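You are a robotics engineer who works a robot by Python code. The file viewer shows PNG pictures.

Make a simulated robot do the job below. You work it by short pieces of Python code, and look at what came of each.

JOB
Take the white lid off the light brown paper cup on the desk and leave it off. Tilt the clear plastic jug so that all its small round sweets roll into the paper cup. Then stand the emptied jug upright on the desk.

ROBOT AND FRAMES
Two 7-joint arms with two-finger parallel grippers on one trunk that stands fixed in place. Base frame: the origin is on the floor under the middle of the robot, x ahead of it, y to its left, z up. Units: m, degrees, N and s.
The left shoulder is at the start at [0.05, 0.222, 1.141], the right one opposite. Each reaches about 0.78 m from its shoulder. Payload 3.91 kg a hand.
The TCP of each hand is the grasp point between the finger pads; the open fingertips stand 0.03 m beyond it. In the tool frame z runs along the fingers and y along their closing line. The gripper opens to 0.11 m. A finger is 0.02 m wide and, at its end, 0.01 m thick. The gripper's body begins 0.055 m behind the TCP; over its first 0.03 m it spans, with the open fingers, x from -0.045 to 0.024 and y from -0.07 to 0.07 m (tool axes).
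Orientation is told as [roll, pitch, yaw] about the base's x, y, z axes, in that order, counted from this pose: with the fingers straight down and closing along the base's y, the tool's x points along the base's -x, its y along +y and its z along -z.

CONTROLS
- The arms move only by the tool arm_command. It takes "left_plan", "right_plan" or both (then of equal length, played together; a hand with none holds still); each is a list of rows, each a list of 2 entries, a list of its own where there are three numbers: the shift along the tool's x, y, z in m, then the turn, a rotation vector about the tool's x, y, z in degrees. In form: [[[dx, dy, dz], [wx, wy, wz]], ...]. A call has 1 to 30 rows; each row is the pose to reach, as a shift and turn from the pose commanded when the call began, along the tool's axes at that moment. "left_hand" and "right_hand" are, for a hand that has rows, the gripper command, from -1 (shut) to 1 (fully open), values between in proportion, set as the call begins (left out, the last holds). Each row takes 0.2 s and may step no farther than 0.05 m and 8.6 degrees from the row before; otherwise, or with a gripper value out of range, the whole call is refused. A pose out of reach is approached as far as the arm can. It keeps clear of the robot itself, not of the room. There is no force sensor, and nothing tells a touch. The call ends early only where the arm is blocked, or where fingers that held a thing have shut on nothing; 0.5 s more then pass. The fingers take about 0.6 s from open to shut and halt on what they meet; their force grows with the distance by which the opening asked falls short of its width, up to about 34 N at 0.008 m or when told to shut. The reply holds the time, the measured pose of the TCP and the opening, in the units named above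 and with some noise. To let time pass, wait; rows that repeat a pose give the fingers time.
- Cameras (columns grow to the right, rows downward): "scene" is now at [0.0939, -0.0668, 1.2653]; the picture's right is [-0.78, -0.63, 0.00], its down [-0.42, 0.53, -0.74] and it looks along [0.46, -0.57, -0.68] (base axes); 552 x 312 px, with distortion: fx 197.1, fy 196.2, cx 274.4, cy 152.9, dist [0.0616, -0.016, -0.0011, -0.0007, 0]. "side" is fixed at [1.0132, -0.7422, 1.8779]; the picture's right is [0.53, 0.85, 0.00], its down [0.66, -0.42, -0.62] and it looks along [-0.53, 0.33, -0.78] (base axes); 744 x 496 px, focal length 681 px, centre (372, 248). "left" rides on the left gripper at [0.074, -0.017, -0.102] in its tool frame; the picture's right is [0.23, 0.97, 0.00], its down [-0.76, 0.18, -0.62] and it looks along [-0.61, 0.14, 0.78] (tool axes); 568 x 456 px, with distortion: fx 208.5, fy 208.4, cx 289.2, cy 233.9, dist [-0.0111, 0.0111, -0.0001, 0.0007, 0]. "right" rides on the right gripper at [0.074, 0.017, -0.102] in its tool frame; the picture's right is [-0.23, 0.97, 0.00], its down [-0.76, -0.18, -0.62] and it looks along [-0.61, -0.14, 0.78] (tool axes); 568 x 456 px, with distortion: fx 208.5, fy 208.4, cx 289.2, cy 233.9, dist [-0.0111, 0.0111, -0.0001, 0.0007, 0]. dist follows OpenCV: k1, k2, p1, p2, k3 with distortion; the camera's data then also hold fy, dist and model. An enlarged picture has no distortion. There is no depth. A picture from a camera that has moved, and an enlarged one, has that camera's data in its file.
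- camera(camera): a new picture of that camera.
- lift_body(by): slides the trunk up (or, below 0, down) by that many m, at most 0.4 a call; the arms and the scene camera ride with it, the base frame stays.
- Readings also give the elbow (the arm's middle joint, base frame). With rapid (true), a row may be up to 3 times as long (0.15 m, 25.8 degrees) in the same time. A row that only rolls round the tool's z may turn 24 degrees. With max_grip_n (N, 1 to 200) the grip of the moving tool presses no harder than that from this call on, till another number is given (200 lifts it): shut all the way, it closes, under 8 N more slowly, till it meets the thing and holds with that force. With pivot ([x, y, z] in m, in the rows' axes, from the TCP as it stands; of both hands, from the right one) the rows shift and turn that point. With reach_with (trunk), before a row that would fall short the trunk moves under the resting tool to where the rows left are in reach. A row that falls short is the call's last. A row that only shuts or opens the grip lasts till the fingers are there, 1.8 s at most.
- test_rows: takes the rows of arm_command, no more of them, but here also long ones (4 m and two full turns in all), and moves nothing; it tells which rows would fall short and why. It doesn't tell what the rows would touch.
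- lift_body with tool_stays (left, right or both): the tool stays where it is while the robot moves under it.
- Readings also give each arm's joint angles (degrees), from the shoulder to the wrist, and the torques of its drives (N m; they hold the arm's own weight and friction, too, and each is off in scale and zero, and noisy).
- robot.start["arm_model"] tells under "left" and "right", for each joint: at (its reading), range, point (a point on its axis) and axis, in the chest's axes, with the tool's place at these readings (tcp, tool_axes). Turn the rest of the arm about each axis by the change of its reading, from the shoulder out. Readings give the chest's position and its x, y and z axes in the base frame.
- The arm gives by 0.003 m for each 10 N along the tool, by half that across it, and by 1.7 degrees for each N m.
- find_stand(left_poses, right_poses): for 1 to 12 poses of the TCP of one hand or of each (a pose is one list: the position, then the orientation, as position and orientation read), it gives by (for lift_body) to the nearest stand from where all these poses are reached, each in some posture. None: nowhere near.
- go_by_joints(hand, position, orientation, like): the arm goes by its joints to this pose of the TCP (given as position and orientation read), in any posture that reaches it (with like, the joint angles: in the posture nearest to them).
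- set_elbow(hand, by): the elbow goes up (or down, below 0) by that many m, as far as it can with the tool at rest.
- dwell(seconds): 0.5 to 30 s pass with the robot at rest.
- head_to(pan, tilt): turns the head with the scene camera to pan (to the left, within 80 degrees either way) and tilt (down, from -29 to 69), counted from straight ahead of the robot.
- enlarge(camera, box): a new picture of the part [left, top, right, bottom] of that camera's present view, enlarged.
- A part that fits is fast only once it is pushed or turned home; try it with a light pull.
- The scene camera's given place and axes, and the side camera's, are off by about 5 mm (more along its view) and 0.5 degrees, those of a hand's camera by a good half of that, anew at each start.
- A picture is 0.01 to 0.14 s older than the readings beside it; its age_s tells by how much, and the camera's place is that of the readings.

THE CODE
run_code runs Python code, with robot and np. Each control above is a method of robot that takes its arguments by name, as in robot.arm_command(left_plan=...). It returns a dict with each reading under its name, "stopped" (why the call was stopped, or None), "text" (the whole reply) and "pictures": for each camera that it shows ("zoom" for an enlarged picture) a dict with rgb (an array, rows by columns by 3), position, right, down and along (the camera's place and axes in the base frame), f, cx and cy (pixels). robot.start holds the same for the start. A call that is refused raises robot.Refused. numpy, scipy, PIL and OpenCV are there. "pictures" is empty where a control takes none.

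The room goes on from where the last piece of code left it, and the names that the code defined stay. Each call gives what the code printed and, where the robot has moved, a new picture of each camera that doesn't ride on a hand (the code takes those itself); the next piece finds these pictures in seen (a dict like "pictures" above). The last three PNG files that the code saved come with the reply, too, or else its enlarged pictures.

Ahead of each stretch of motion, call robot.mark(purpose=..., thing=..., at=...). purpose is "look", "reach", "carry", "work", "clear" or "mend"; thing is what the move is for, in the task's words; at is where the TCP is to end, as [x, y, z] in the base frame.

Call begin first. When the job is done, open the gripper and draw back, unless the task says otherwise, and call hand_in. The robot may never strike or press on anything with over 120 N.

Request:
begin()

```text
The code runs in /workdir/runs/start0.
time: 0.0
left_position: [0.3966, -0.0793, 1.2163]
left_orientation: [0.0, 0.0, 0.1]
left_grip_width: 0.1097
left_joint angles: [121.3, -6.1, -79.7, 59.1, -65.2, 110.4, -107.2]
left_joint torques: [15.27, 3.56, 4.5, -1.18, -0.03, -0.02, 0.06]
left_elbow: [0.2996, 0.1718, 1.3003]
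right_position: [0.2451, -0.3205, 1.2025]
right_orientation: [0.1, 0.0, 0.0]
right_grip_width: 0.11
right_joint angles: [13.2, 116.5, 28.6, 118.7, -44.1, 109.4, -139.1]
right_joint torques: [2.85, 7.21, 2.76, -3.3, 0.03, 0.03, 0.04]
right_elbow: [0.0337, -0.482, 1.2856]
trunk travel left (down, up): [-0.383, 0.099]
chest position: [-0.0003, 0.0005, 1.141]
chest axes: [[1.0, 0.0, 0.0], [0.0, 1.0, 0.0], [0.0, 0.0, 1.0]]
head pan, tilt: [-51.1, 42.5]
at 0 s; pictures: scene, side
```

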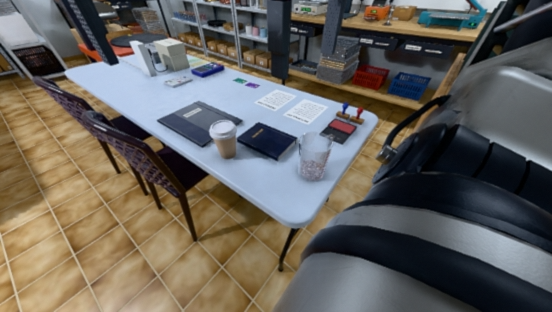

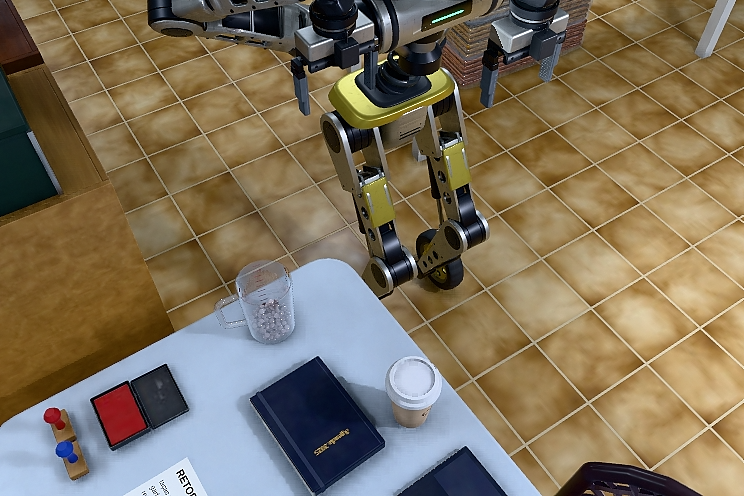

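```python
print(robot.start.keys())
print(robot.start['arm_model'])
from PIL import Image
import cv2
def save(p,name,scale=1):
    im=Image.fromarray(np.asarray(p['rgb']).astype(np.uint8))
    if scale!=1: im=im.resize((int(im.width*scale),int(im.height*scale)),Image.LANCZOS)
    im.save(name)
Z={}
for nm,cam,box in [('sc','side',[354,330,474,450]),('sj','side',[196,240,316,360]),('hc','scene',[190,105,350,195])]:
    r=robot.enlarge(camera=cam,box=box)
    p=r['pictures']['zoom']; Z[nm]=p
    print({k:v for k,v in p.items() if k!='rgb'},p['rgb'].shape)
    save(p,nm+'.png')
print({k:v for k,v in robot.start['pictures']['scene'].items() if k!='rgb'})
```

```text
dict_keys(['stopped', 'text', 'time', 'left_position', 'left_orientation', 'left_grip_width', 'left_joint angles', 'left_joint torques', 'left_elbow', 'right_position', 'right_orientation', 'right_grip_width', 'right_joint angles', 'right_joint torques', 'right_elbow', 'trunk travel left (down, up)', 'chest position', 'chest axes', 'head pan, tilt', 'pictures', 'arm_model'])
{'left': {'at': [121.31, -6.11, -79.68, 59.15, -65.21, 110.42, -107.24], 'range': [[-66.0, 170.0], [-23.0, 147.0], [-147.0, 147.0], [2.0, 144.0], [-164.0, 164.0], [-115.0, 115.0], [-172.0, 172.0]], 'point': [[0.05, 0.1578, 0.0], [0.05, 0.2222, 0.0], [0.1258, 0.2127, 0.0461], [0.2992, 0.171, 0.1558], [0.3413, 0.0968, 0.1959], [0.3959, -0.0784, 0.2643], [0.396, -0.0784, 0.2093]], 'axis': [[0.0, -1.0, 0.0], [-0.5197, 0.0, 0.8543], [-0.8495, 0.1064, -0.5168], [0.495, -0.1781, -0.8504], [-0.2789, 0.8944, -0.3497], [0.9546, 0.2978, 0.0002], [-0.0004, 0.0007, 1.0]], 'slides': [False, False, False, False, False, False, False], 'tcp': [0.396, -0.0785, 0.0743], 'tool_axes': [[-1.0, -0.0015, -0.0004], [-0.0015, 1.0, -0.0007], [0.0004, -0.0007, -1.0]]},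 'right': {'at': [13.17, 116.51, 28.61, 118.72, -44.06, 109.41, -139.11], 'range': [[-66.0, 170.0], [-23.0, 147.0], [-147.0, 147.0], [2.0, 144.0], [-164.0, 164.0], [-115.0, 115.0], [-172.0, 172.0]], 'point': [[0.05, -0.1578, 0.0], [0.05, -0.2222, 0.0], [0.0409, -0.3021, 0.0388], [0.0349, -0.4843, 0.1417], [0.1061, -0.441, 0.1859], [0.2457, -0.3201, 0.251], [0.2457, -0.3201, 0.196]], 'axis': [[0.0, -1.0, 0.0], [-0.9737, 0.0, -0.2279], [-0.1017, -0.8948, 0.4346], [-0.6452, 0.3919, 0.6559], [0.713, 0.6174, 0.3324], [-0.6546, 0.7559, 0.0], [0.0001, 0.0002, -1.0]], 'slides': [False, False, False, False, False, False, False], 'tcp': [0.2457, -0.3201, 0.061], 'tool_axes': [[-1.0, 0.0, -0.0001], [0.0, 1.0, 0.0002], [0.0001, 0.0002, -1.0]]}}
{'position': array([ 1.0132, -0.7422,  1.8779]), 'right': array([0.5341, 0.8455, 0.    ]), 'down': array([ 0.6619, -0.4181, -0.6222]), 'along': array([-0.526 ,  0.3323, -0.7829]), 'f': 2816.3, 'cx': 198.4, 'cy': -338.9, 'age_s': 0.045} (496, 744, 3)
{'position': array([ 1.0132, -0.7422,  1.8779]), 'right': array([0.5341, 0.8455, 0.    ]), 'down': array([ 0.6619, -0.4181, -0.6222]), 'along': array([-0.526 ,  0.3323, -0.7829]), 'f': 2816.3, 'cx': 851.5, 'cy': 33.1, 'age_s': 0.045} (496, 744, 3)
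{'position': array([ 0.0939, -0.0668,  1.2653]), 'right': array([-0.7782, -0.628 ,  0.    ]), 'down': array([-0.424 ,  0.5254, -0.7377]), 'along': array([ 0.4633, -0.5741, -0.6751]), 'f': 686.6, 'cx': 290.6, 'cy': 167.1, 'age_s': 0.038} (315, 552, 3)
{'position': array([ 0.0939, -0.0668,  1.2653]), 'right': array([-0.7782, -0.628 ,  0.    ]), 'down': array([-0.424 ,  0.5254, -0.7377]), 'along': array([ 0.4633, -0.5741, -0.6751]), 'f': 197.1, 'cx': 274.4, 'cy': 152.9, 'fy': 196.2, 'dist': array([ 0.0616, -0.016 , -0.0011, -0.0007,  0.    ]), 'model': 'radial', 'age_s': 0.038}
at 0 s; pictures: sc.png, sj.png, hc.png
```

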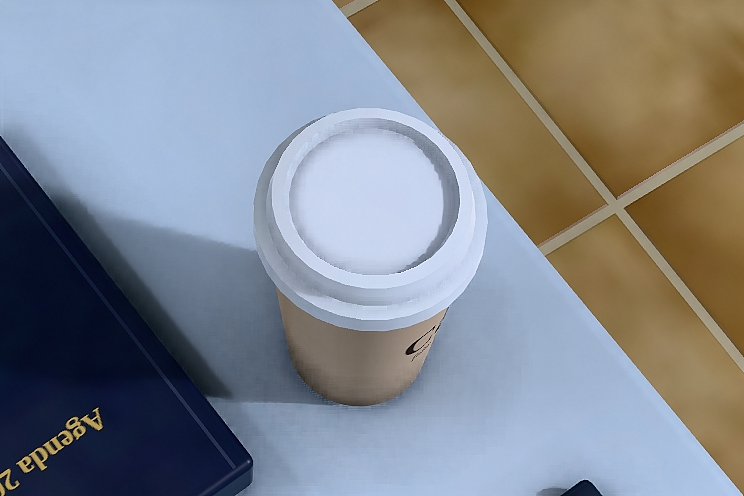

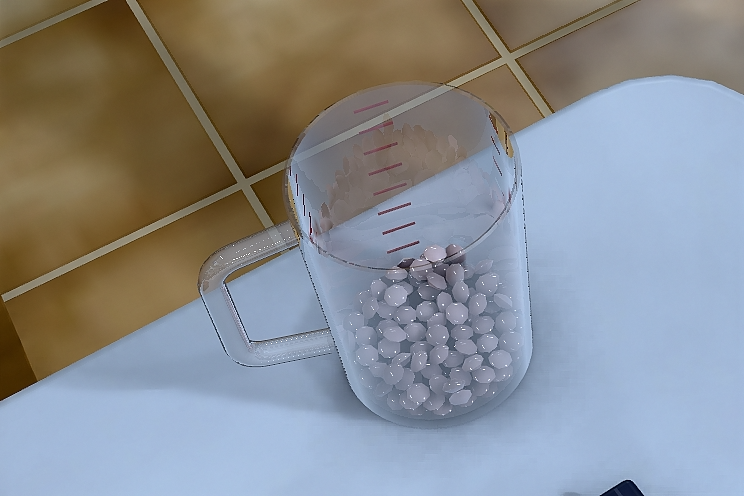

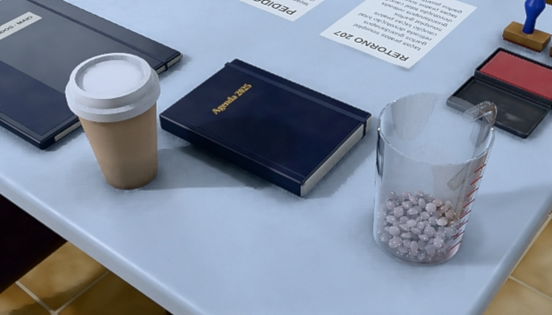

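```python
for nm,cam,box in [('hc2','scene',[178,113,270,165]),('hj2','scene',[268,131,360,183])]:
    r=robot.enlarge(camera=cam,box=box)
    p=r['pictures']['zoom']; Z[nm]=p
    print({k:v for k,v in p.items() if k!='rgb'},p['rgb'].shape)
    save(p,nm+'.png',2)
r=robot.camera(camera='right'); Z['r0']=r['pictures']['right']
r=robot.camera(camera='left'); Z['l0']=r['pictures']['left']
Image.fromarray(np.hstack([Z['l0']['rgb'],Z['r0']['rgb']])).save('lr.png')
for k in ['l0','r0']: print({k:v for k,v in Z[k].items() if k!='rgb'})
```

```text
{'position': array([ 0.0939, -0.0668,  1.2653]), 'right': array([-0.7782, -0.628 ,  0.    ]), 'down': array([-0.424 ,  0.5254, -0.7377]), 'along': array([ 0.4633, -0.5741, -0.6751]), 'f': 1189.6, 'cx': 575.7, 'cy': 240.9, 'age_s': 0.038} (315, 552, 3)
{'position': array([ 0.0939, -0.0668,  1.2653]), 'right': array([-0.7782, -0.628 ,  0.    ]), 'down': array([-0.424 ,  0.5254, -0.7377]), 'along': array([ 0.4633, -0.5741, -0.6751]), 'f': 1187.8, 'cx': 39.8, 'cy': 132.2, 'age_s': 0.038} (315, 552, 3)
{'position': array([ 0.3221, -0.095 ,  1.3169]), 'right': array([-0.2271,  0.9739, -0.0016]), 'down': array([0.7621, 0.1787, 0.6224]), 'along': array([ 0.6064,  0.1401, -0.7827]), 'f': 208.5, 'cx': 289.2, 'cy': 233.9, 'fy': 208.4, 'dist': array([-0.0111,  0.0111, -0.0001,  0.0007,  0.    ]), 'model': 'radial', 'age_s': 0.034}
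{'position': array([ 0.1714, -0.304 ,  1.305 ]), 'right': array([2.289e-01, 9.734e-01, 3.000e-04]), 'down': array([ 0.7616, -0.1792,  0.6228]), 'along': array([ 0.6063, -0.1424, -0.7824]), 'f': 208.5, 'cx': 289.2, 'cy': 233.9, 'fy': 208.4, 'dist': array([-0.0111,  0.0111, -0.0001,  0.0007,  0.    ]), 'model': 'radial', 'age_s': 0.05}
at 0 s; pictures: hc2.png, hj2.png, lr.png
```

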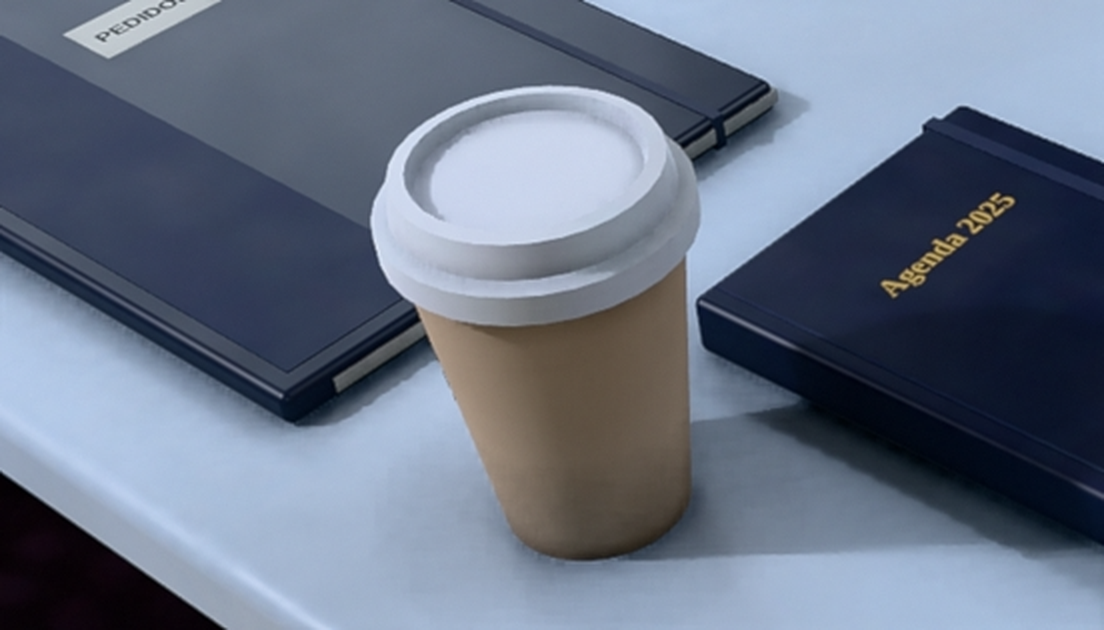

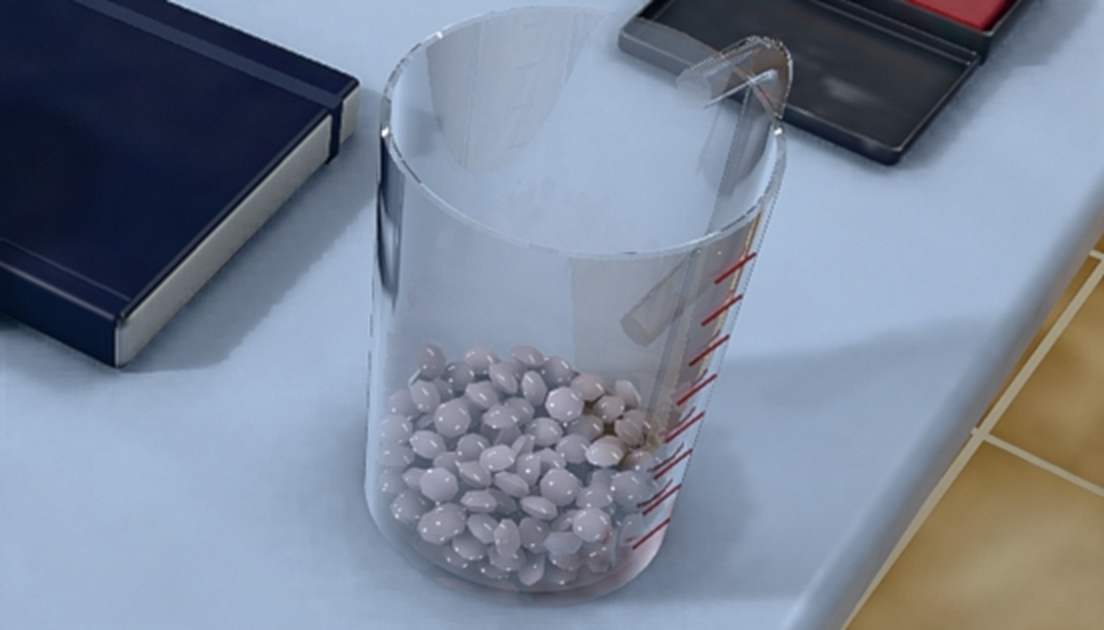

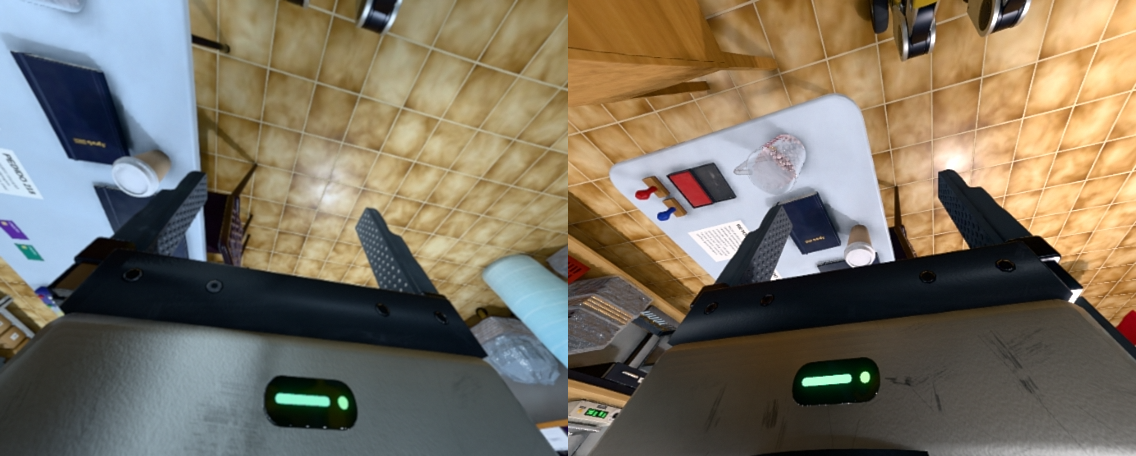

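```python
def ray(p,u,v):
    f=p['f'];fy=p.get('fy',f)
    if 'dist' in p and p['dist'] is not None:
        K=np.array([[f,0,p['cx']],[0,fy,p['cy']],[0,0,1.]])
        x,y=cv2.undistortPoints(np.array([[[u,v]]],float),K,np.array(p['dist'],float))[0,0]
    else: x=(u-p['cx'])/f;y=(v-p['cy'])/fy
    d=x*np.array(p['right'])+y*np.array(p['down'])+np.array(p['along'])
    return np.array(p['position'],float),d/np.linalg.norm(d)
def proj(p,P):
    P=np.atleast_2d(P)-np.array(p['position'])
    X=np.stack([P@p['right'],P@p['down'],P@p['along']],1)
    f=p['f'];fy=p.get('fy',f)
    K=np.array([[f,0,p['cx']],[0,fy,p['cy']],[0,0,1.]])
    d=np.array(p['dist'],float) if p.get('dist') is not None else np.zeros(5)
    return cv2.projectPoints(X,np.zeros(3),np.zeros(3),K,d)[0][:,0]
def tri(obs):
    A=np.zeros((3,3));b=np.zeros(3);rs=[ray(*o) for o in obs]
    for o,d in rs:
        M=np.eye(3)-np.outer(d,d);A+=M;b+=M@o
    P=np.linalg.solve(A,b)
    return P,[round(float(np.linalg.norm(np.cross(P-o,d))),4) for o,d in rs]
def onz(p,u,v,z):
    o,d=ray(p,u,v);return o+d*(z-o[2])/d[2]
np.set_printoptions(precision=4,suppress=True)
print('lid top',tri([(Z['sc'],372,197),(Z['hc2'],527/2,165/2)]))
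print('jug top',tri([(Z['sj'],404,175),(Z['hj2'],584/2,130/2)]))
S0=robot.start['pictures']['side'];H0=robot.start['pictures']['scene']
print('book corner',tri([(Z['sc'],250,462),(Z['hc2'],699/2,301/2)]))
print('book corner',tri([(Z['sj'],630,481),(Z['hj2'],119/2,319/2)]))
print('paper corner',tri([(S0,187,457),(Z['hc'],409,68)]))
for nm,cam,box in [('lc','left',[85,120,205,216]),('rj','right',[145,115,265,211]),('rc','right',[240,200,340,280])]:
    r=robot.enlarge(camera=cam,box=box)
    p=r['pictures']['zoom']; Z[nm]=p
    save(p,nm+'.png',2)
```

```text
lid top (array([ 0.5992, -0.3999,  0.8632]), [0.0011, 0.0011])
jug top (array([ 0.2961, -0.5245,  0.87  ]), [0.0023, 0.0023])
book corner (array([ 0.6277, -0.4751,  0.7526]), [0.0016, 0.0016])
book corner (array([ 0.4213, -0.4892,  0.7527]), [0.0019, 0.0019])
paper corner (array([ 0.4606, -0.7739,  0.7329]), [0.0027, 0.0027])
at 0 s; pictures: lc.png, rj.png, rc.png
```

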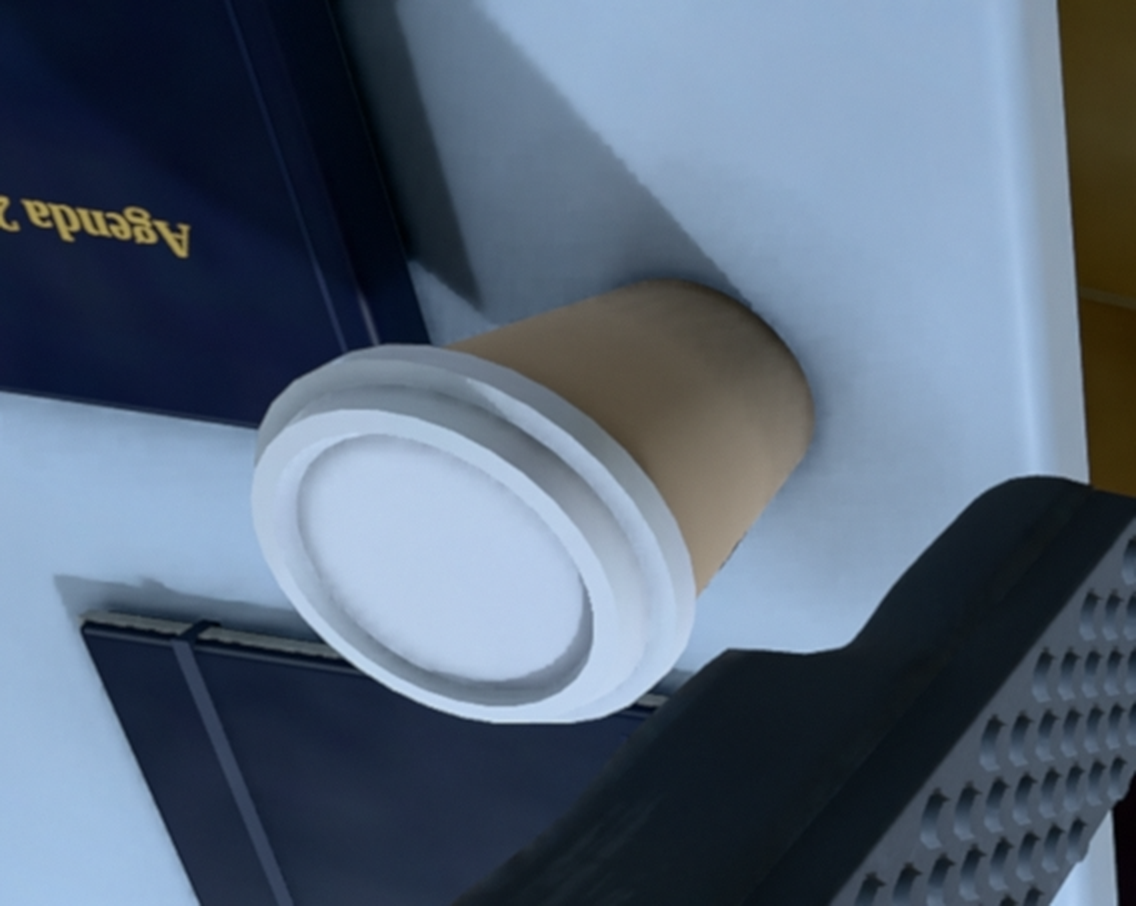

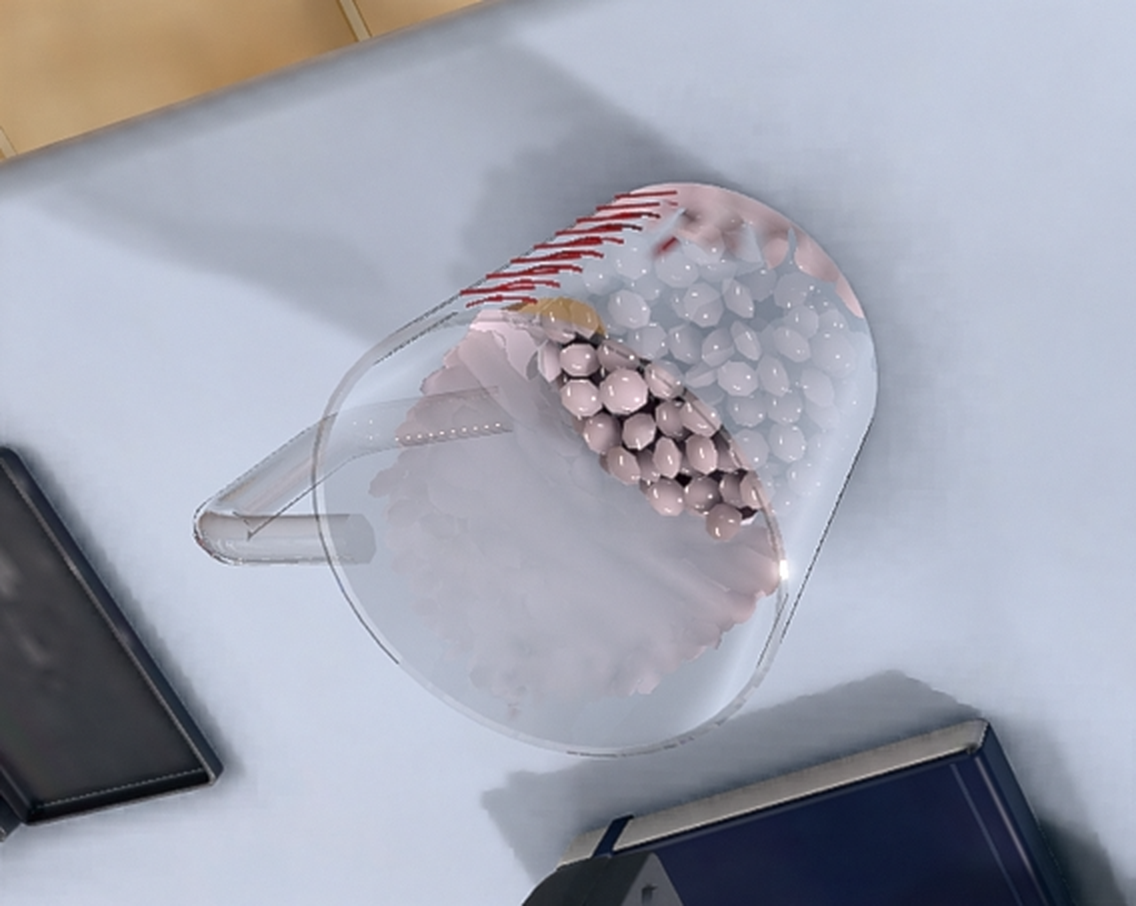

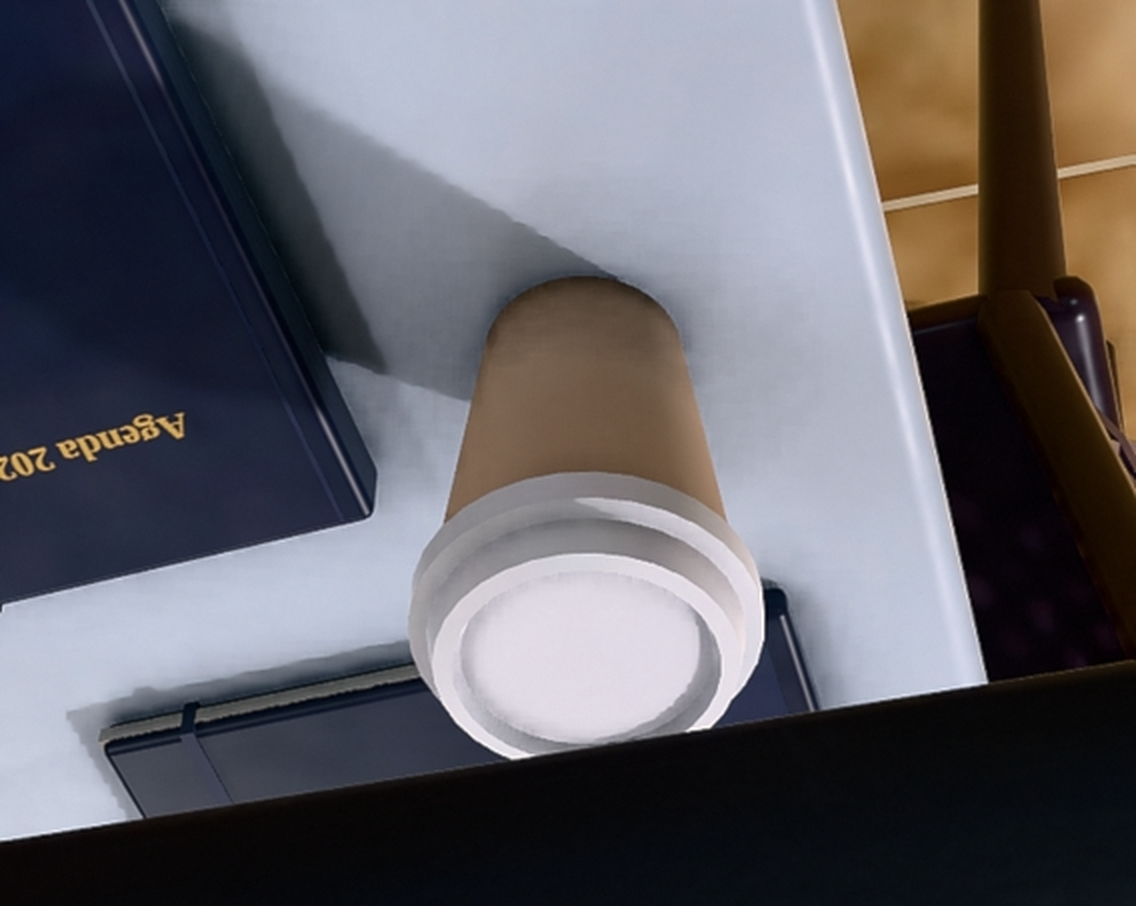

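```python
from scipy.optimize import least_squares
def fitc(obs,x0,fix=None):
    def res(x):
        x=x.copy()
        out=[]
        if fix:
            for k,v in fix.items(): out.append((x[k]-v)*100)
        for nm,s,pts in obs:
            for u,v in pts:
                P=onz(Z[nm],u/s,v/s,x[2]);out.append(np.hypot(*(P[:2]-x[:2]))-x[3])
        return out
    r=least_squares(res,x0);return r.x,np.round(r.fun*1000,1)
top=[('sc',1,[(271,195),(370,108),(475,195),(372,288),(300,134),(448,260)]),
('hc2',2,[(388,172),(550,86),(666,150),(505,245),(620,213)]),
('lc',2,[(251,500),(360,409),(618,635),(520,722),(500,460),(330,645)]),
('rc',2,[(431,660),(590,553),(743,660),(480,585),(700,590)])]
print('top',fitc(top,[.6,-.4,.863,.04]))
sk=[('sc',1,[(370,331),(310,315),(430,317),(275,285)]),
('hc2',2,[(510,326),(420,305),(620,305),(680,262)]),
('lc',2,[(400,344),(500,367),(600,434),(670,520)]),
('rc',2,[(590,472),(500,488),(680,490),(445,522),(725,520)])]
print('skirt bottom',fitc(sk,[.6,-.4,.843,.045]))
bs=[('sc',1,[(362,406),(320,394),(400,394)]),
('hc2',2,[(580,560),(530,546),(650,544),(685,515)]),
('lc',2,[(670,279),(740,303),(795,358),(814,415)]),
('rc',2,[(585,276),(520,293),(650,293),(492,325),(676,325)])]
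print('base',fitc(bs,[.6,-.4,.733,.03]))
jr=[('sj',1,[(287,180),(410,81),(522,170),(395,270),(320,115),(490,232)]),
('hj2',2,[(382,120),(540,7),(786,150),(620,257),(440,210),(740,225)]),
('rj',2,[(312,480),(610,757),(789,580),(400,664),(370,358),(730,718)])]
print('jug rim',fitc(jr,[.3,-.52,.87,.05]))
jb=[('sj',1,[(435,429),(380,416),(500,404),(527,370)]),
('hj2',2,[(530,606),(430,580),(620,586),(375,525)]),
('rj',2,[(690,182),(780,208),(850,280),(877,370)])]
print('jug base',fitc(jb,[.3,-.52,.733,.05]))
print('handle top corner',tri([(Z['sj'],215,268),(Z['rj'],215/2,535/2),(Z['hj2'],768/2,58/2)]))
print('handle bot corner',tri([(Z['sj'],245,353),(Z['rj'],335/2,440/2)]))
print('book corner',tri([(Z['sc'],250,462),(Z['hc2'],699/2,301/2),(Z['rc'],370/2,517/2)]))
print('book corner',tri([(Z['sj'],630,481),(Z['hj2'],119/2,319/2),(Z['rj'],984/2,748/2)]))
for n,(u,v) in dict(e1=(375,295),e2=(450,385),e3=(540,493),e4=(300,268),e5=(175,332),e6=(0,425),c=(335,260),ink1=(167,363),ink2=(189,410),ink3=(112,451),ink4=(90,399),f1=(466,446),f2=(397,495),f3=(507,495)).items(): print(n,onz(S0,u,v,.733))
for n,(u,v) in dict(b1=(318,356),b2=(385,443),b3=(316,494),b4=(249,398)).items(): print(n,onz(S0,u,v,.753))
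r=robot.enlarge(camera='scene',box=[20,20,400,260]);Z['w']=r['pictures']['zoom'];save(Z['w'],'w.png',2)
```

```text
top (array([ 0.601 , -0.4005,  0.8661,  0.0401]), array([-0.4,  0.4,  1.5, -1. , -0.4, -0.2, -2.9, -3.8,  2.6,  4.2,  4.8,
        3.6,  0.2, -2.9,  0.7, -3. ,  4.2, -2.1, -3.7,  3.8, -4.9, -0.7]))
skirt bottom (array([ 0.6017, -0.4013,  0.8373,  0.0433]), array([-0.7, -0.3,  0.4,  0.7,  2. ,  1.3,  3.8,  4.5,  3.5, -0.2, -3.6,
       -3.3, -3.7, -4.4,  0.1, -2.9,  2.9]))
base (array([ 0.6012, -0.4002,  0.7291,  0.0278]), array([-0.1, -0.1,  0.7,  1.7,  0.2,  3.8,  5.3,  1.9, -1.7, -3.4, -2.5,
       -4.2, -4. ,  0.7, -2.1,  3.7]))
jug rim (array([ 0.2988, -0.5238,  0.8726,  0.0522]), array([-1.8, -1.4,  0.1, -1.2, -1.2, -0.7, -4. , -1.6,  4. ,  0.6, -1.2,
        2.9, -0.4,  3.2,  1.2,  1.4, -2.9,  2.8]))
jug base (array([ 0.2983, -0.5245,  0.73  ,  0.0451]), array([ 0.2, -0.1, -0. ,  0.3,  0.5, -0.7,  2.6, -2.2, -2.7, -0.6,  0.8,
        2. ]))
handle top corner (array([ 0.2838, -0.6123,  0.8498]), [0.0013, 0.0025, 0.003])
handle bot corner (array([ 0.2874, -0.6111,  0.7839]), [0.0008, 0.0008])
book corner (array([ 0.6297, -0.4745,  0.7556]), [0.0001, 0.0045, 0.0046])
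book corner (array([ 0.4231, -0.4876,  0.754 ]), [0.0006, 0.0042, 0.0043])
e1 [ 0.3505 -0.3163  0.733 ]
e2 [ 0.5949 -0.3072  0.733 ]
e3 [ 0.8354 -0.2981  0.733 ]
e4 [ 0.2086 -0.4125  0.733 ]
e5 [ 0.2156 -0.6938  0.733 ]
e6 [ 0.2306 -1.0306  0.733 ]
c [ 0.2296 -0.3398  0.733 ]
ink1 [ 0.2718 -0.7327  0.733 ]
ink2 [ 0.3834 -0.735   0.733 ]
ink3 [ 0.3834 -0.878   0.733 ]
ink4 [ 0.2667 -0.8793  0.733 ]
f1 [ 0.7043 -0.3532  0.733 ]
f2 [ 0.7107 -0.5018  0.733 ]
f3 [ 0.8086 -0.3468  0.733 ]
b1 [ 0.4218 -0.4882  0.753 ]
b2 [ 0.6311 -0.4744  0.753 ]
b3 [ 0.6437 -0.6173  0.753 ]
b4 [ 0.4302 -0.635   0.753 ]
at 0 s; pictures: w.png
```

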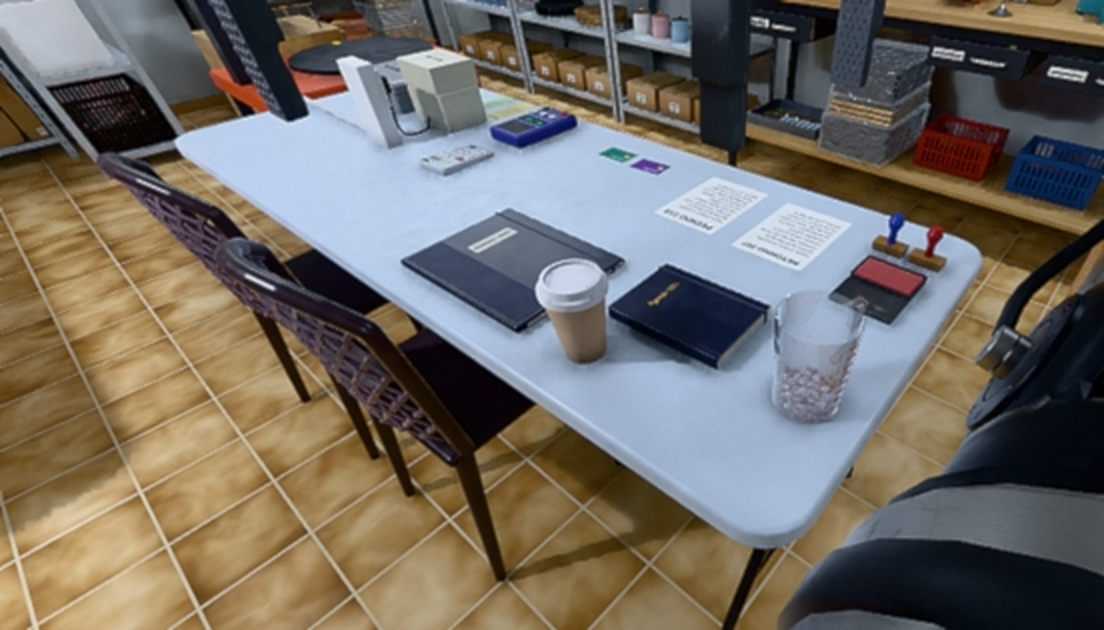

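```python
from scipy.spatial.transform import Rotation as Rot, Slerp
R0=np.diag([-1.,1,-1])
def o2R(o): return Rot.from_euler('xyz',o,degrees=True).as_matrix()@R0
def R2o(R): return Rot.from_matrix(R@R0.T).as_euler('xyz',degrees=True)
def hor(yaw,pitch,up=1):
    y,p=np.radians([yaw,pitch])
    z=np.array([np.cos(y)*np.cos(p),np.sin(y)*np.cos(p),-np.sin(p)])
    x=up*np.array([np.cos(y)*np.sin(p),np.sin(y)*np.sin(p),np.cos(p)])
    return np.stack([x,np.cross(z,x),z],1)
AM=robot.start['arm_model']
def fk(h,q,cz=1.141):
    m=AM[h];R=np.eye(3);t=np.zeros(3);pts=[]
    for i in range(7):
        a=np.array(m['axis'][i]);a=a/np.linalg.norm(a);p=np.array(m['point'][i])
        pts.append(R@p+t+[0,0,cz])
        Ri=Rot.from_rotvec(a*np.radians(q[i]-m['at'][i])).as_matrix()
        t=R@(p-Ri@p)+t;R=R@Ri
    return R@np.array(m['tcp'])+t+[0,0,cz],R@np.array(m['tool_axes']).T,np.array(pts)
def ik(h,P,R,q0,cz=1.141,w=1e-5):
    rg=np.array(AM[h]['range']);q0=np.clip(q0,rg[:,0]+1.1,rg[:,1]-1.1)
    def res(q):
        p,r,_=fk(h,q,cz)
        return np.r_[p-P,0.2*Rot.from_matrix(r@R.T).as_rotvec(),w*(q-q0)]
    s=least_squares(res,q0,bounds=(rg[:,0]+1,rg[:,1]-1))
    return s.x,np.linalg.norm(s.fun[:6])
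def pose(P,R): return [float(v) for v in list(P)+list(R2o(R))]
import warnings;warnings.filterwarnings('ignore')
for x in [.32,.38]:
  for y in [-.345,-.36,-.375]:
    for pit in [10,20,30]:
        r=robot.find_stand(left_poses=[pose([x,y,.748],hor(-85,pit))])
        print(x,y,pit,r['text'][:150])
print('chair',tri([(S0,590,466),(Z['w'],372/2,330/2)]))
print('cab', tri([(S0,175,332),(Z['r0'],210,67)]), onz(Z['r0'],210,67,0), tri([(S0,110,182),(Z['r0'],137,65)]))
```

```text
0.32 -0.345 10 by: -0.3
0.32 -0.345 20 by: -0.3
0.32 -0.345 30 by: -0.3
0.32 -0.36 10 by: -0.3
0.32 -0.36 20 by: -0.3
0.32 -0.36 30 by: -0.3
0.32 -0.375 10 by: -0.3
0.32 -0.375 20 by: -0.3
0.32 -0.375 30 by: None
0.38 -0.345 10 by: -0.3
0.38 -0.345 20 by: -0.3
0.38 -0.345 30 by: -0.3
0.38 -0.36 10 by: -0.3
0.38 -0.36 20 by: -0.3
0.38 -0.36 30 by: -0.3
0.38 -0.375 10 by: -0.3
0.38 -0.375 20 by: -0.3
0.38 -0.375 30 by: None
chair (array([ 0.8491, -0.2116,  0.7608]), [0.0029, 0.0029])
cab (array([ 0.0749, -0.6184,  0.4605]), [0.0763, 0.0763]) [ 0.0776 -0.6802  0.    ] (array([ 0.0666, -0.6096,  0.9289]), [0.0985, 0.0985])
at 0 s; pictures: scene, side
```

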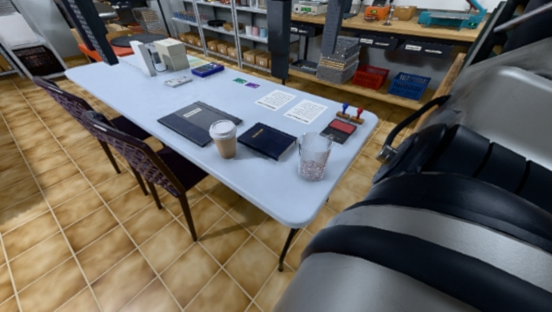

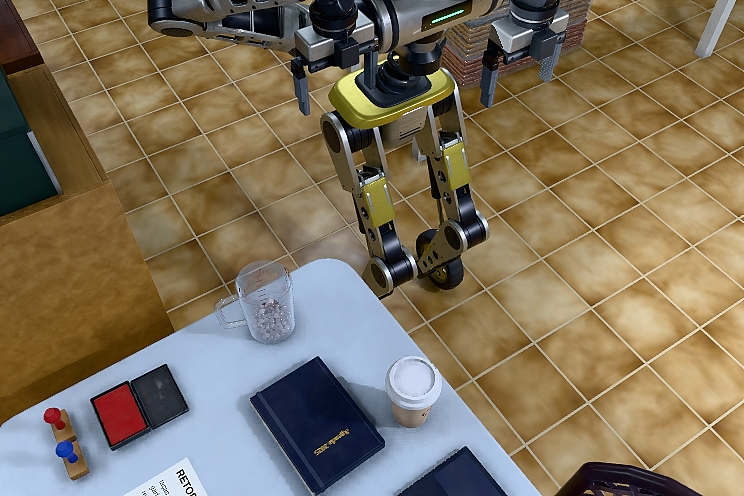

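```python
print('chair leg',onz(Z['w'],497/2,580/2,0))
qL0=np.array(AM['left']['at']);qR0=np.array(AM['right']['at'])
import time;t0=time.time()
for cz in [.84,.9,.95,1.0]:
  for x in [.33,.40]:
    for yaw,pit in [(-85,15),(-75,15),(-85,25)]:
        R=hor(yaw,pit);P=np.array([x,-.385,.742])-0.016*R[:,2]
        q,e=ik('left',P,R,np.array([70,-15,-80,60,0,10,0.]),cz)
        print(cz,x,yaw,pit,np.round(q),round(e,4),fk('left',q,cz)[2][3])
print(time.time()-t0)
```

```text
chair leg [ 0.8362 -0.1802  0.    ]
0.84 0.33 -85 15 [  97.  -22. -105.   75.   11.  -10.  -87.] 0.0001 [0.3174 0.0928 0.8671]
0.84 0.33 -75 15 [  86.  -22.  -95.   79.   21.  -28. -109.] 0.0001 [0.3177 0.0923 0.8187]
0.84 0.33 -85 25 [  87.  -22.  -90.   73. -113.   27.   22.] 0.0024 [0.3182 0.0922 0.8282]
0.84 0.4 -85 15 [ 89. -22. -98.  59. -60.   9. -27.] 0.0 [0.3185 0.0924 0.8312]
0.84 0.4 -75 15 [  88.  -22.  -97.   66.   35.  -15. -121.] 0.0001 [0.3184 0.0923 0.8293]
0.84 0.4 -85 25 [ 88. -22. -90.  59. -85.  24.  -8.] 0.0091 [0.3183 0.0922 0.829 ]
0.9 0.33 -85 15 [  84.  -22. -106.   72.    4.  -10.  -93.] 0.0001 [0.3168 0.0929 0.867 ]
0.9 0.33 -75 15 [  75.  -22.  -98.   76.   10.  -26. -108.] 0.0 [0.3089 0.0924 0.8284]
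0.9 0.33 -85 25 [  75.  -22.  -90.   71. -121.   27.   18.] 0.0024 [0.3091 0.0922 0.8296]
0.9 0.4 -85 15 [ 73. -22. -90.  56. -78.  13. -30.] 0.0016 [0.3062 0.0922 0.8197]
0.9 0.4 -75 15 [  72.  -22.  -92.   62.   33.  -15. -139.] 0.0004 [0.3054 0.0922 0.8171]
0.9 0.4 -85 25 [ 77. -22. -90.  58. -92.  22. -12.] 0.0107 [0.3121 0.0922 0.8418]
0.95 0.33 -85 15 [  73.  -22. -105.   67.   -0.   -7.  -99.] 0.0001 [0.3057 0.0928 0.867 ]
0.95 0.33 -75 15 [  66.  -22. -100.   72.    1.  -23. -108.] 0.0 [0.2938 0.0924 0.8371]
0.95 0.33 -85 25 [  65.  -22.  -90.   68. -125.   25.   11.] 0.0031 [0.2938 0.0922 0.8374]
0.95 0.4 -85 15 [ 65. -22. -90.  53. -70.  12. -46.] 0.007 [0.2932 0.0922 0.8361]
0.95 0.4 -75 15 [  63.  -22.  -90.   59.   31.  -12. -147.] 0.0042 [0.2886 0.0922 0.8268]
0.95 0.4 -85 25 [ 69. -22. -90.  56. -94.  20. -18.] 0.0143 [0.3014 0.0922 0.8557]
1.0 0.33 -85 15 [  60.  -22. -100.   60.   31.   -4. -145.] 0.0004 [0.2808 0.0925 0.8625]
1.0 0.33 -75 15 [  54.  -22.  -96.   65.   -4.  -17. -117.] 0.0001 [0.265  0.0923 0.839 ]
1.0 0.33 -85 25 [  57.  -22.  -90.   63. -125.   22.    2.] 0.0058 [0.2747 0.0922 0.853 ]
1.0 0.4 -85 15 [ 58. -22. -90.  49. -57.  11. -66.] 0.0154 [0.2779 0.0922 0.858 ]
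1.0 0.4 -75 15 [  56.  -22.  -90.   54.   31.   -7. -154.] 0.0112 [0.2714 0.0922 0.8481]
1.0 0.4 -85 25 [ 62. -22. -90.  52. -93.  18. -27.] 0.0204 [0.2873 0.0922 0.8743]
0.9705328941345215
at 0 s; pictures: none, as the robot has not moved
```

```python
for nm,cam,box in [('gr','side',[250,0,430,120]),('gl','side',[440,0,620,120])]:
    r=robot.enlarge(camera=cam,box=box)
    p=r['pictures']['zoom']; Z[nm]=p
    h='right' if nm=='gr' else 'left'
    P=np.array(robot.start[h+'_position']);R=o2R(robot.start[h+'_orientation'])
    im=np.ascontiguousarray(p['rgb']).copy()
    s=1 if h=='right' else -1
    for t in [[0,0,0],[0,.055,.03],[0,-.055,.03],[.074,.017*s,-.102],[-.045,.07,-.055],[-.045,-.07,-.055],[.024,.07,-.055],[.024,-.07,-.055],[0,0,-.19]]:
        u,v=proj(p,P+R@np.array(t))[0];cv2.circle(im,(int(u),int(v)),3,(255,0,0),-1)
    Image.fromarray(im).resize((1116,744)).save(nm+'.png')
```

```text
at 0 s; pictures: gr.png, gl.png
```

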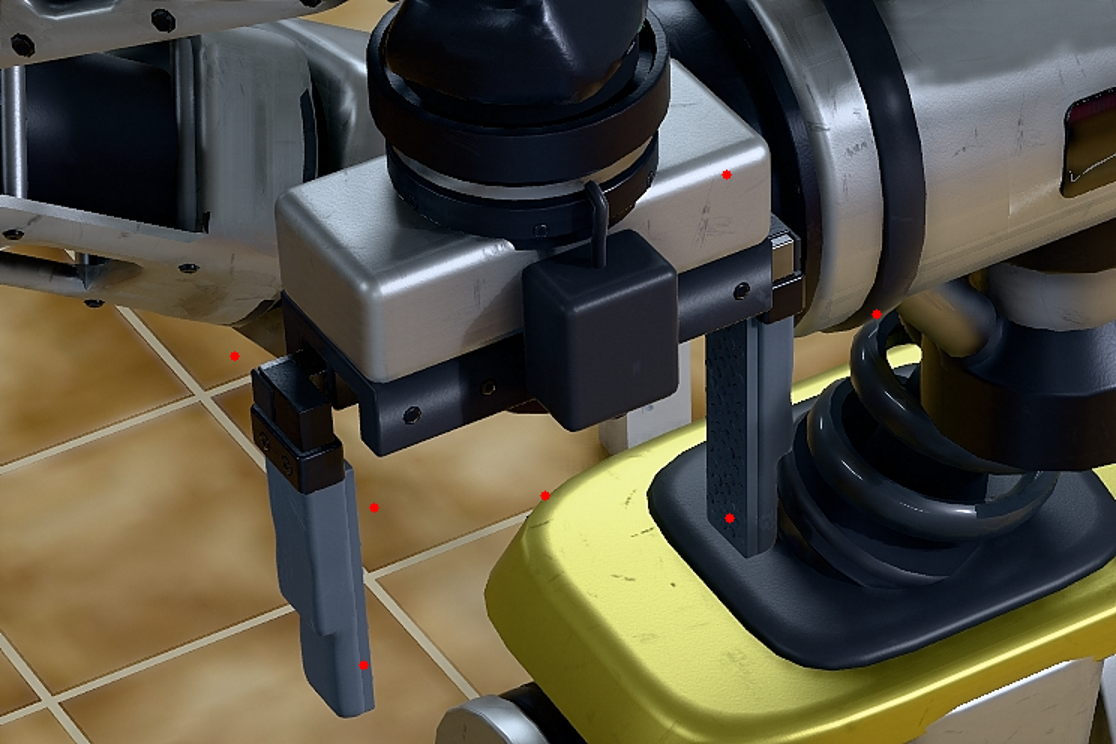

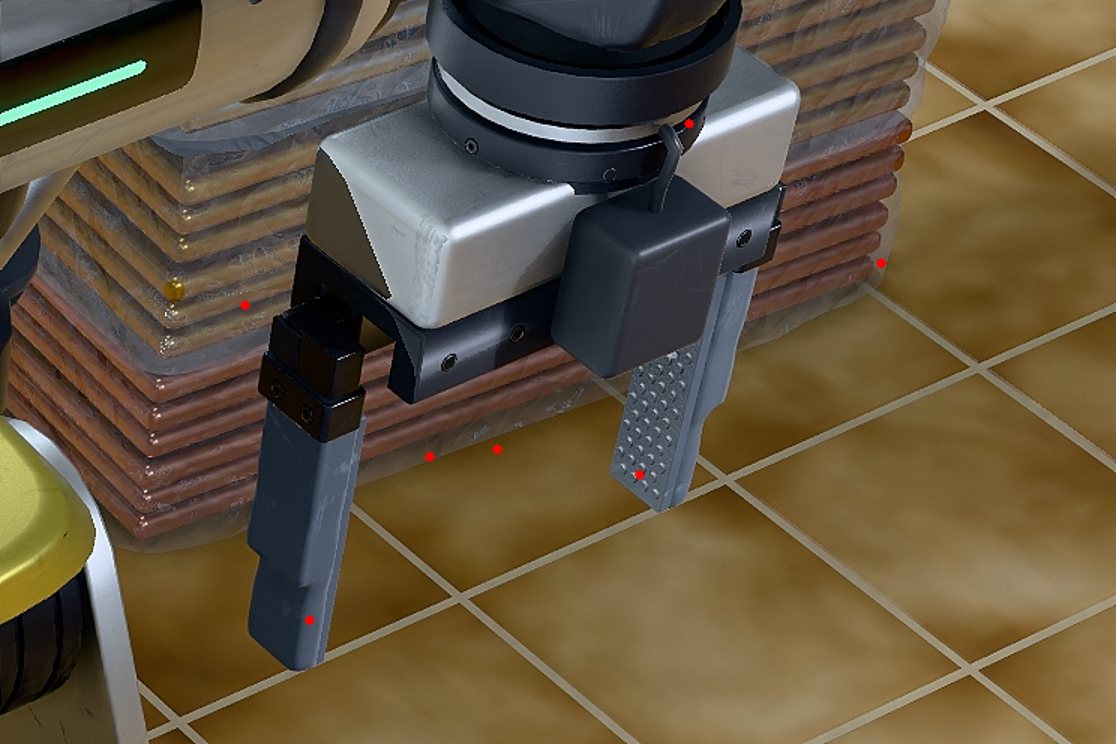

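```python
for nm,cam,box in [('fr','right',[170,130,420,270]),('fl','left',[160,130,410,270])]:
    r=robot.enlarge(camera=cam,box=box)
    p=r['pictures']['zoom']; Z[nm]=p
    h=cam
    P=np.array(robot.start[h+'_position']);R=o2R(robot.start[h+'_orientation'])
    im=cv2.resize(np.ascontiguousarray(p['rgb']),None,fx=2,fy=2,interpolation=cv2.INTER_CUBIC)
    im=(255*(im/255.)**0.6).astype(np.uint8)
    for t in [[.01,.055,.03],[.01,-.055,.03],[-.01,.055,.03],[-.01,-.055,.03]]:
        u,v=proj(p,P+R@np.array(t))[0]*2;cv2.circle(im,(int(u),int(v)),2,(255,0,0),-1);print(nm,t,u,v)
    Image.fromarray(im).save(nm+'.png')
r=robot.enlarge(camera='side',box=[190,230,520,496]);Z['sw']=r['pictures']['zoom'];save(Z['sw'],'sw.png',1.5)
```

```text
fr [0.01, 0.055, 0.03] 902.155466585967 324.7562202478334
fr [0.01, -0.055, 0.03] 201.35770116561224 475.4418126797781
fr [-0.01, 0.055, 0.03] 901.9022297335824 444.48857322328547
fr [-0.01, -0.055, 0.03] 252.73598086599736 572.5786277599968
fl [0.01, 0.055, 0.03] 927.7057368952346 484.88183958901965
fl [0.01, -0.055, 0.03] 220.8140947884466 335.45601086608406
fl [-0.01, 0.055, 0.03] 876.358120029521 582.1846086429836
fl [-0.01, -0.055, 0.03] 222.10456416843869 455.0615296898834
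at 0 s; pictures: fr.png, fl.png, sw.png
```

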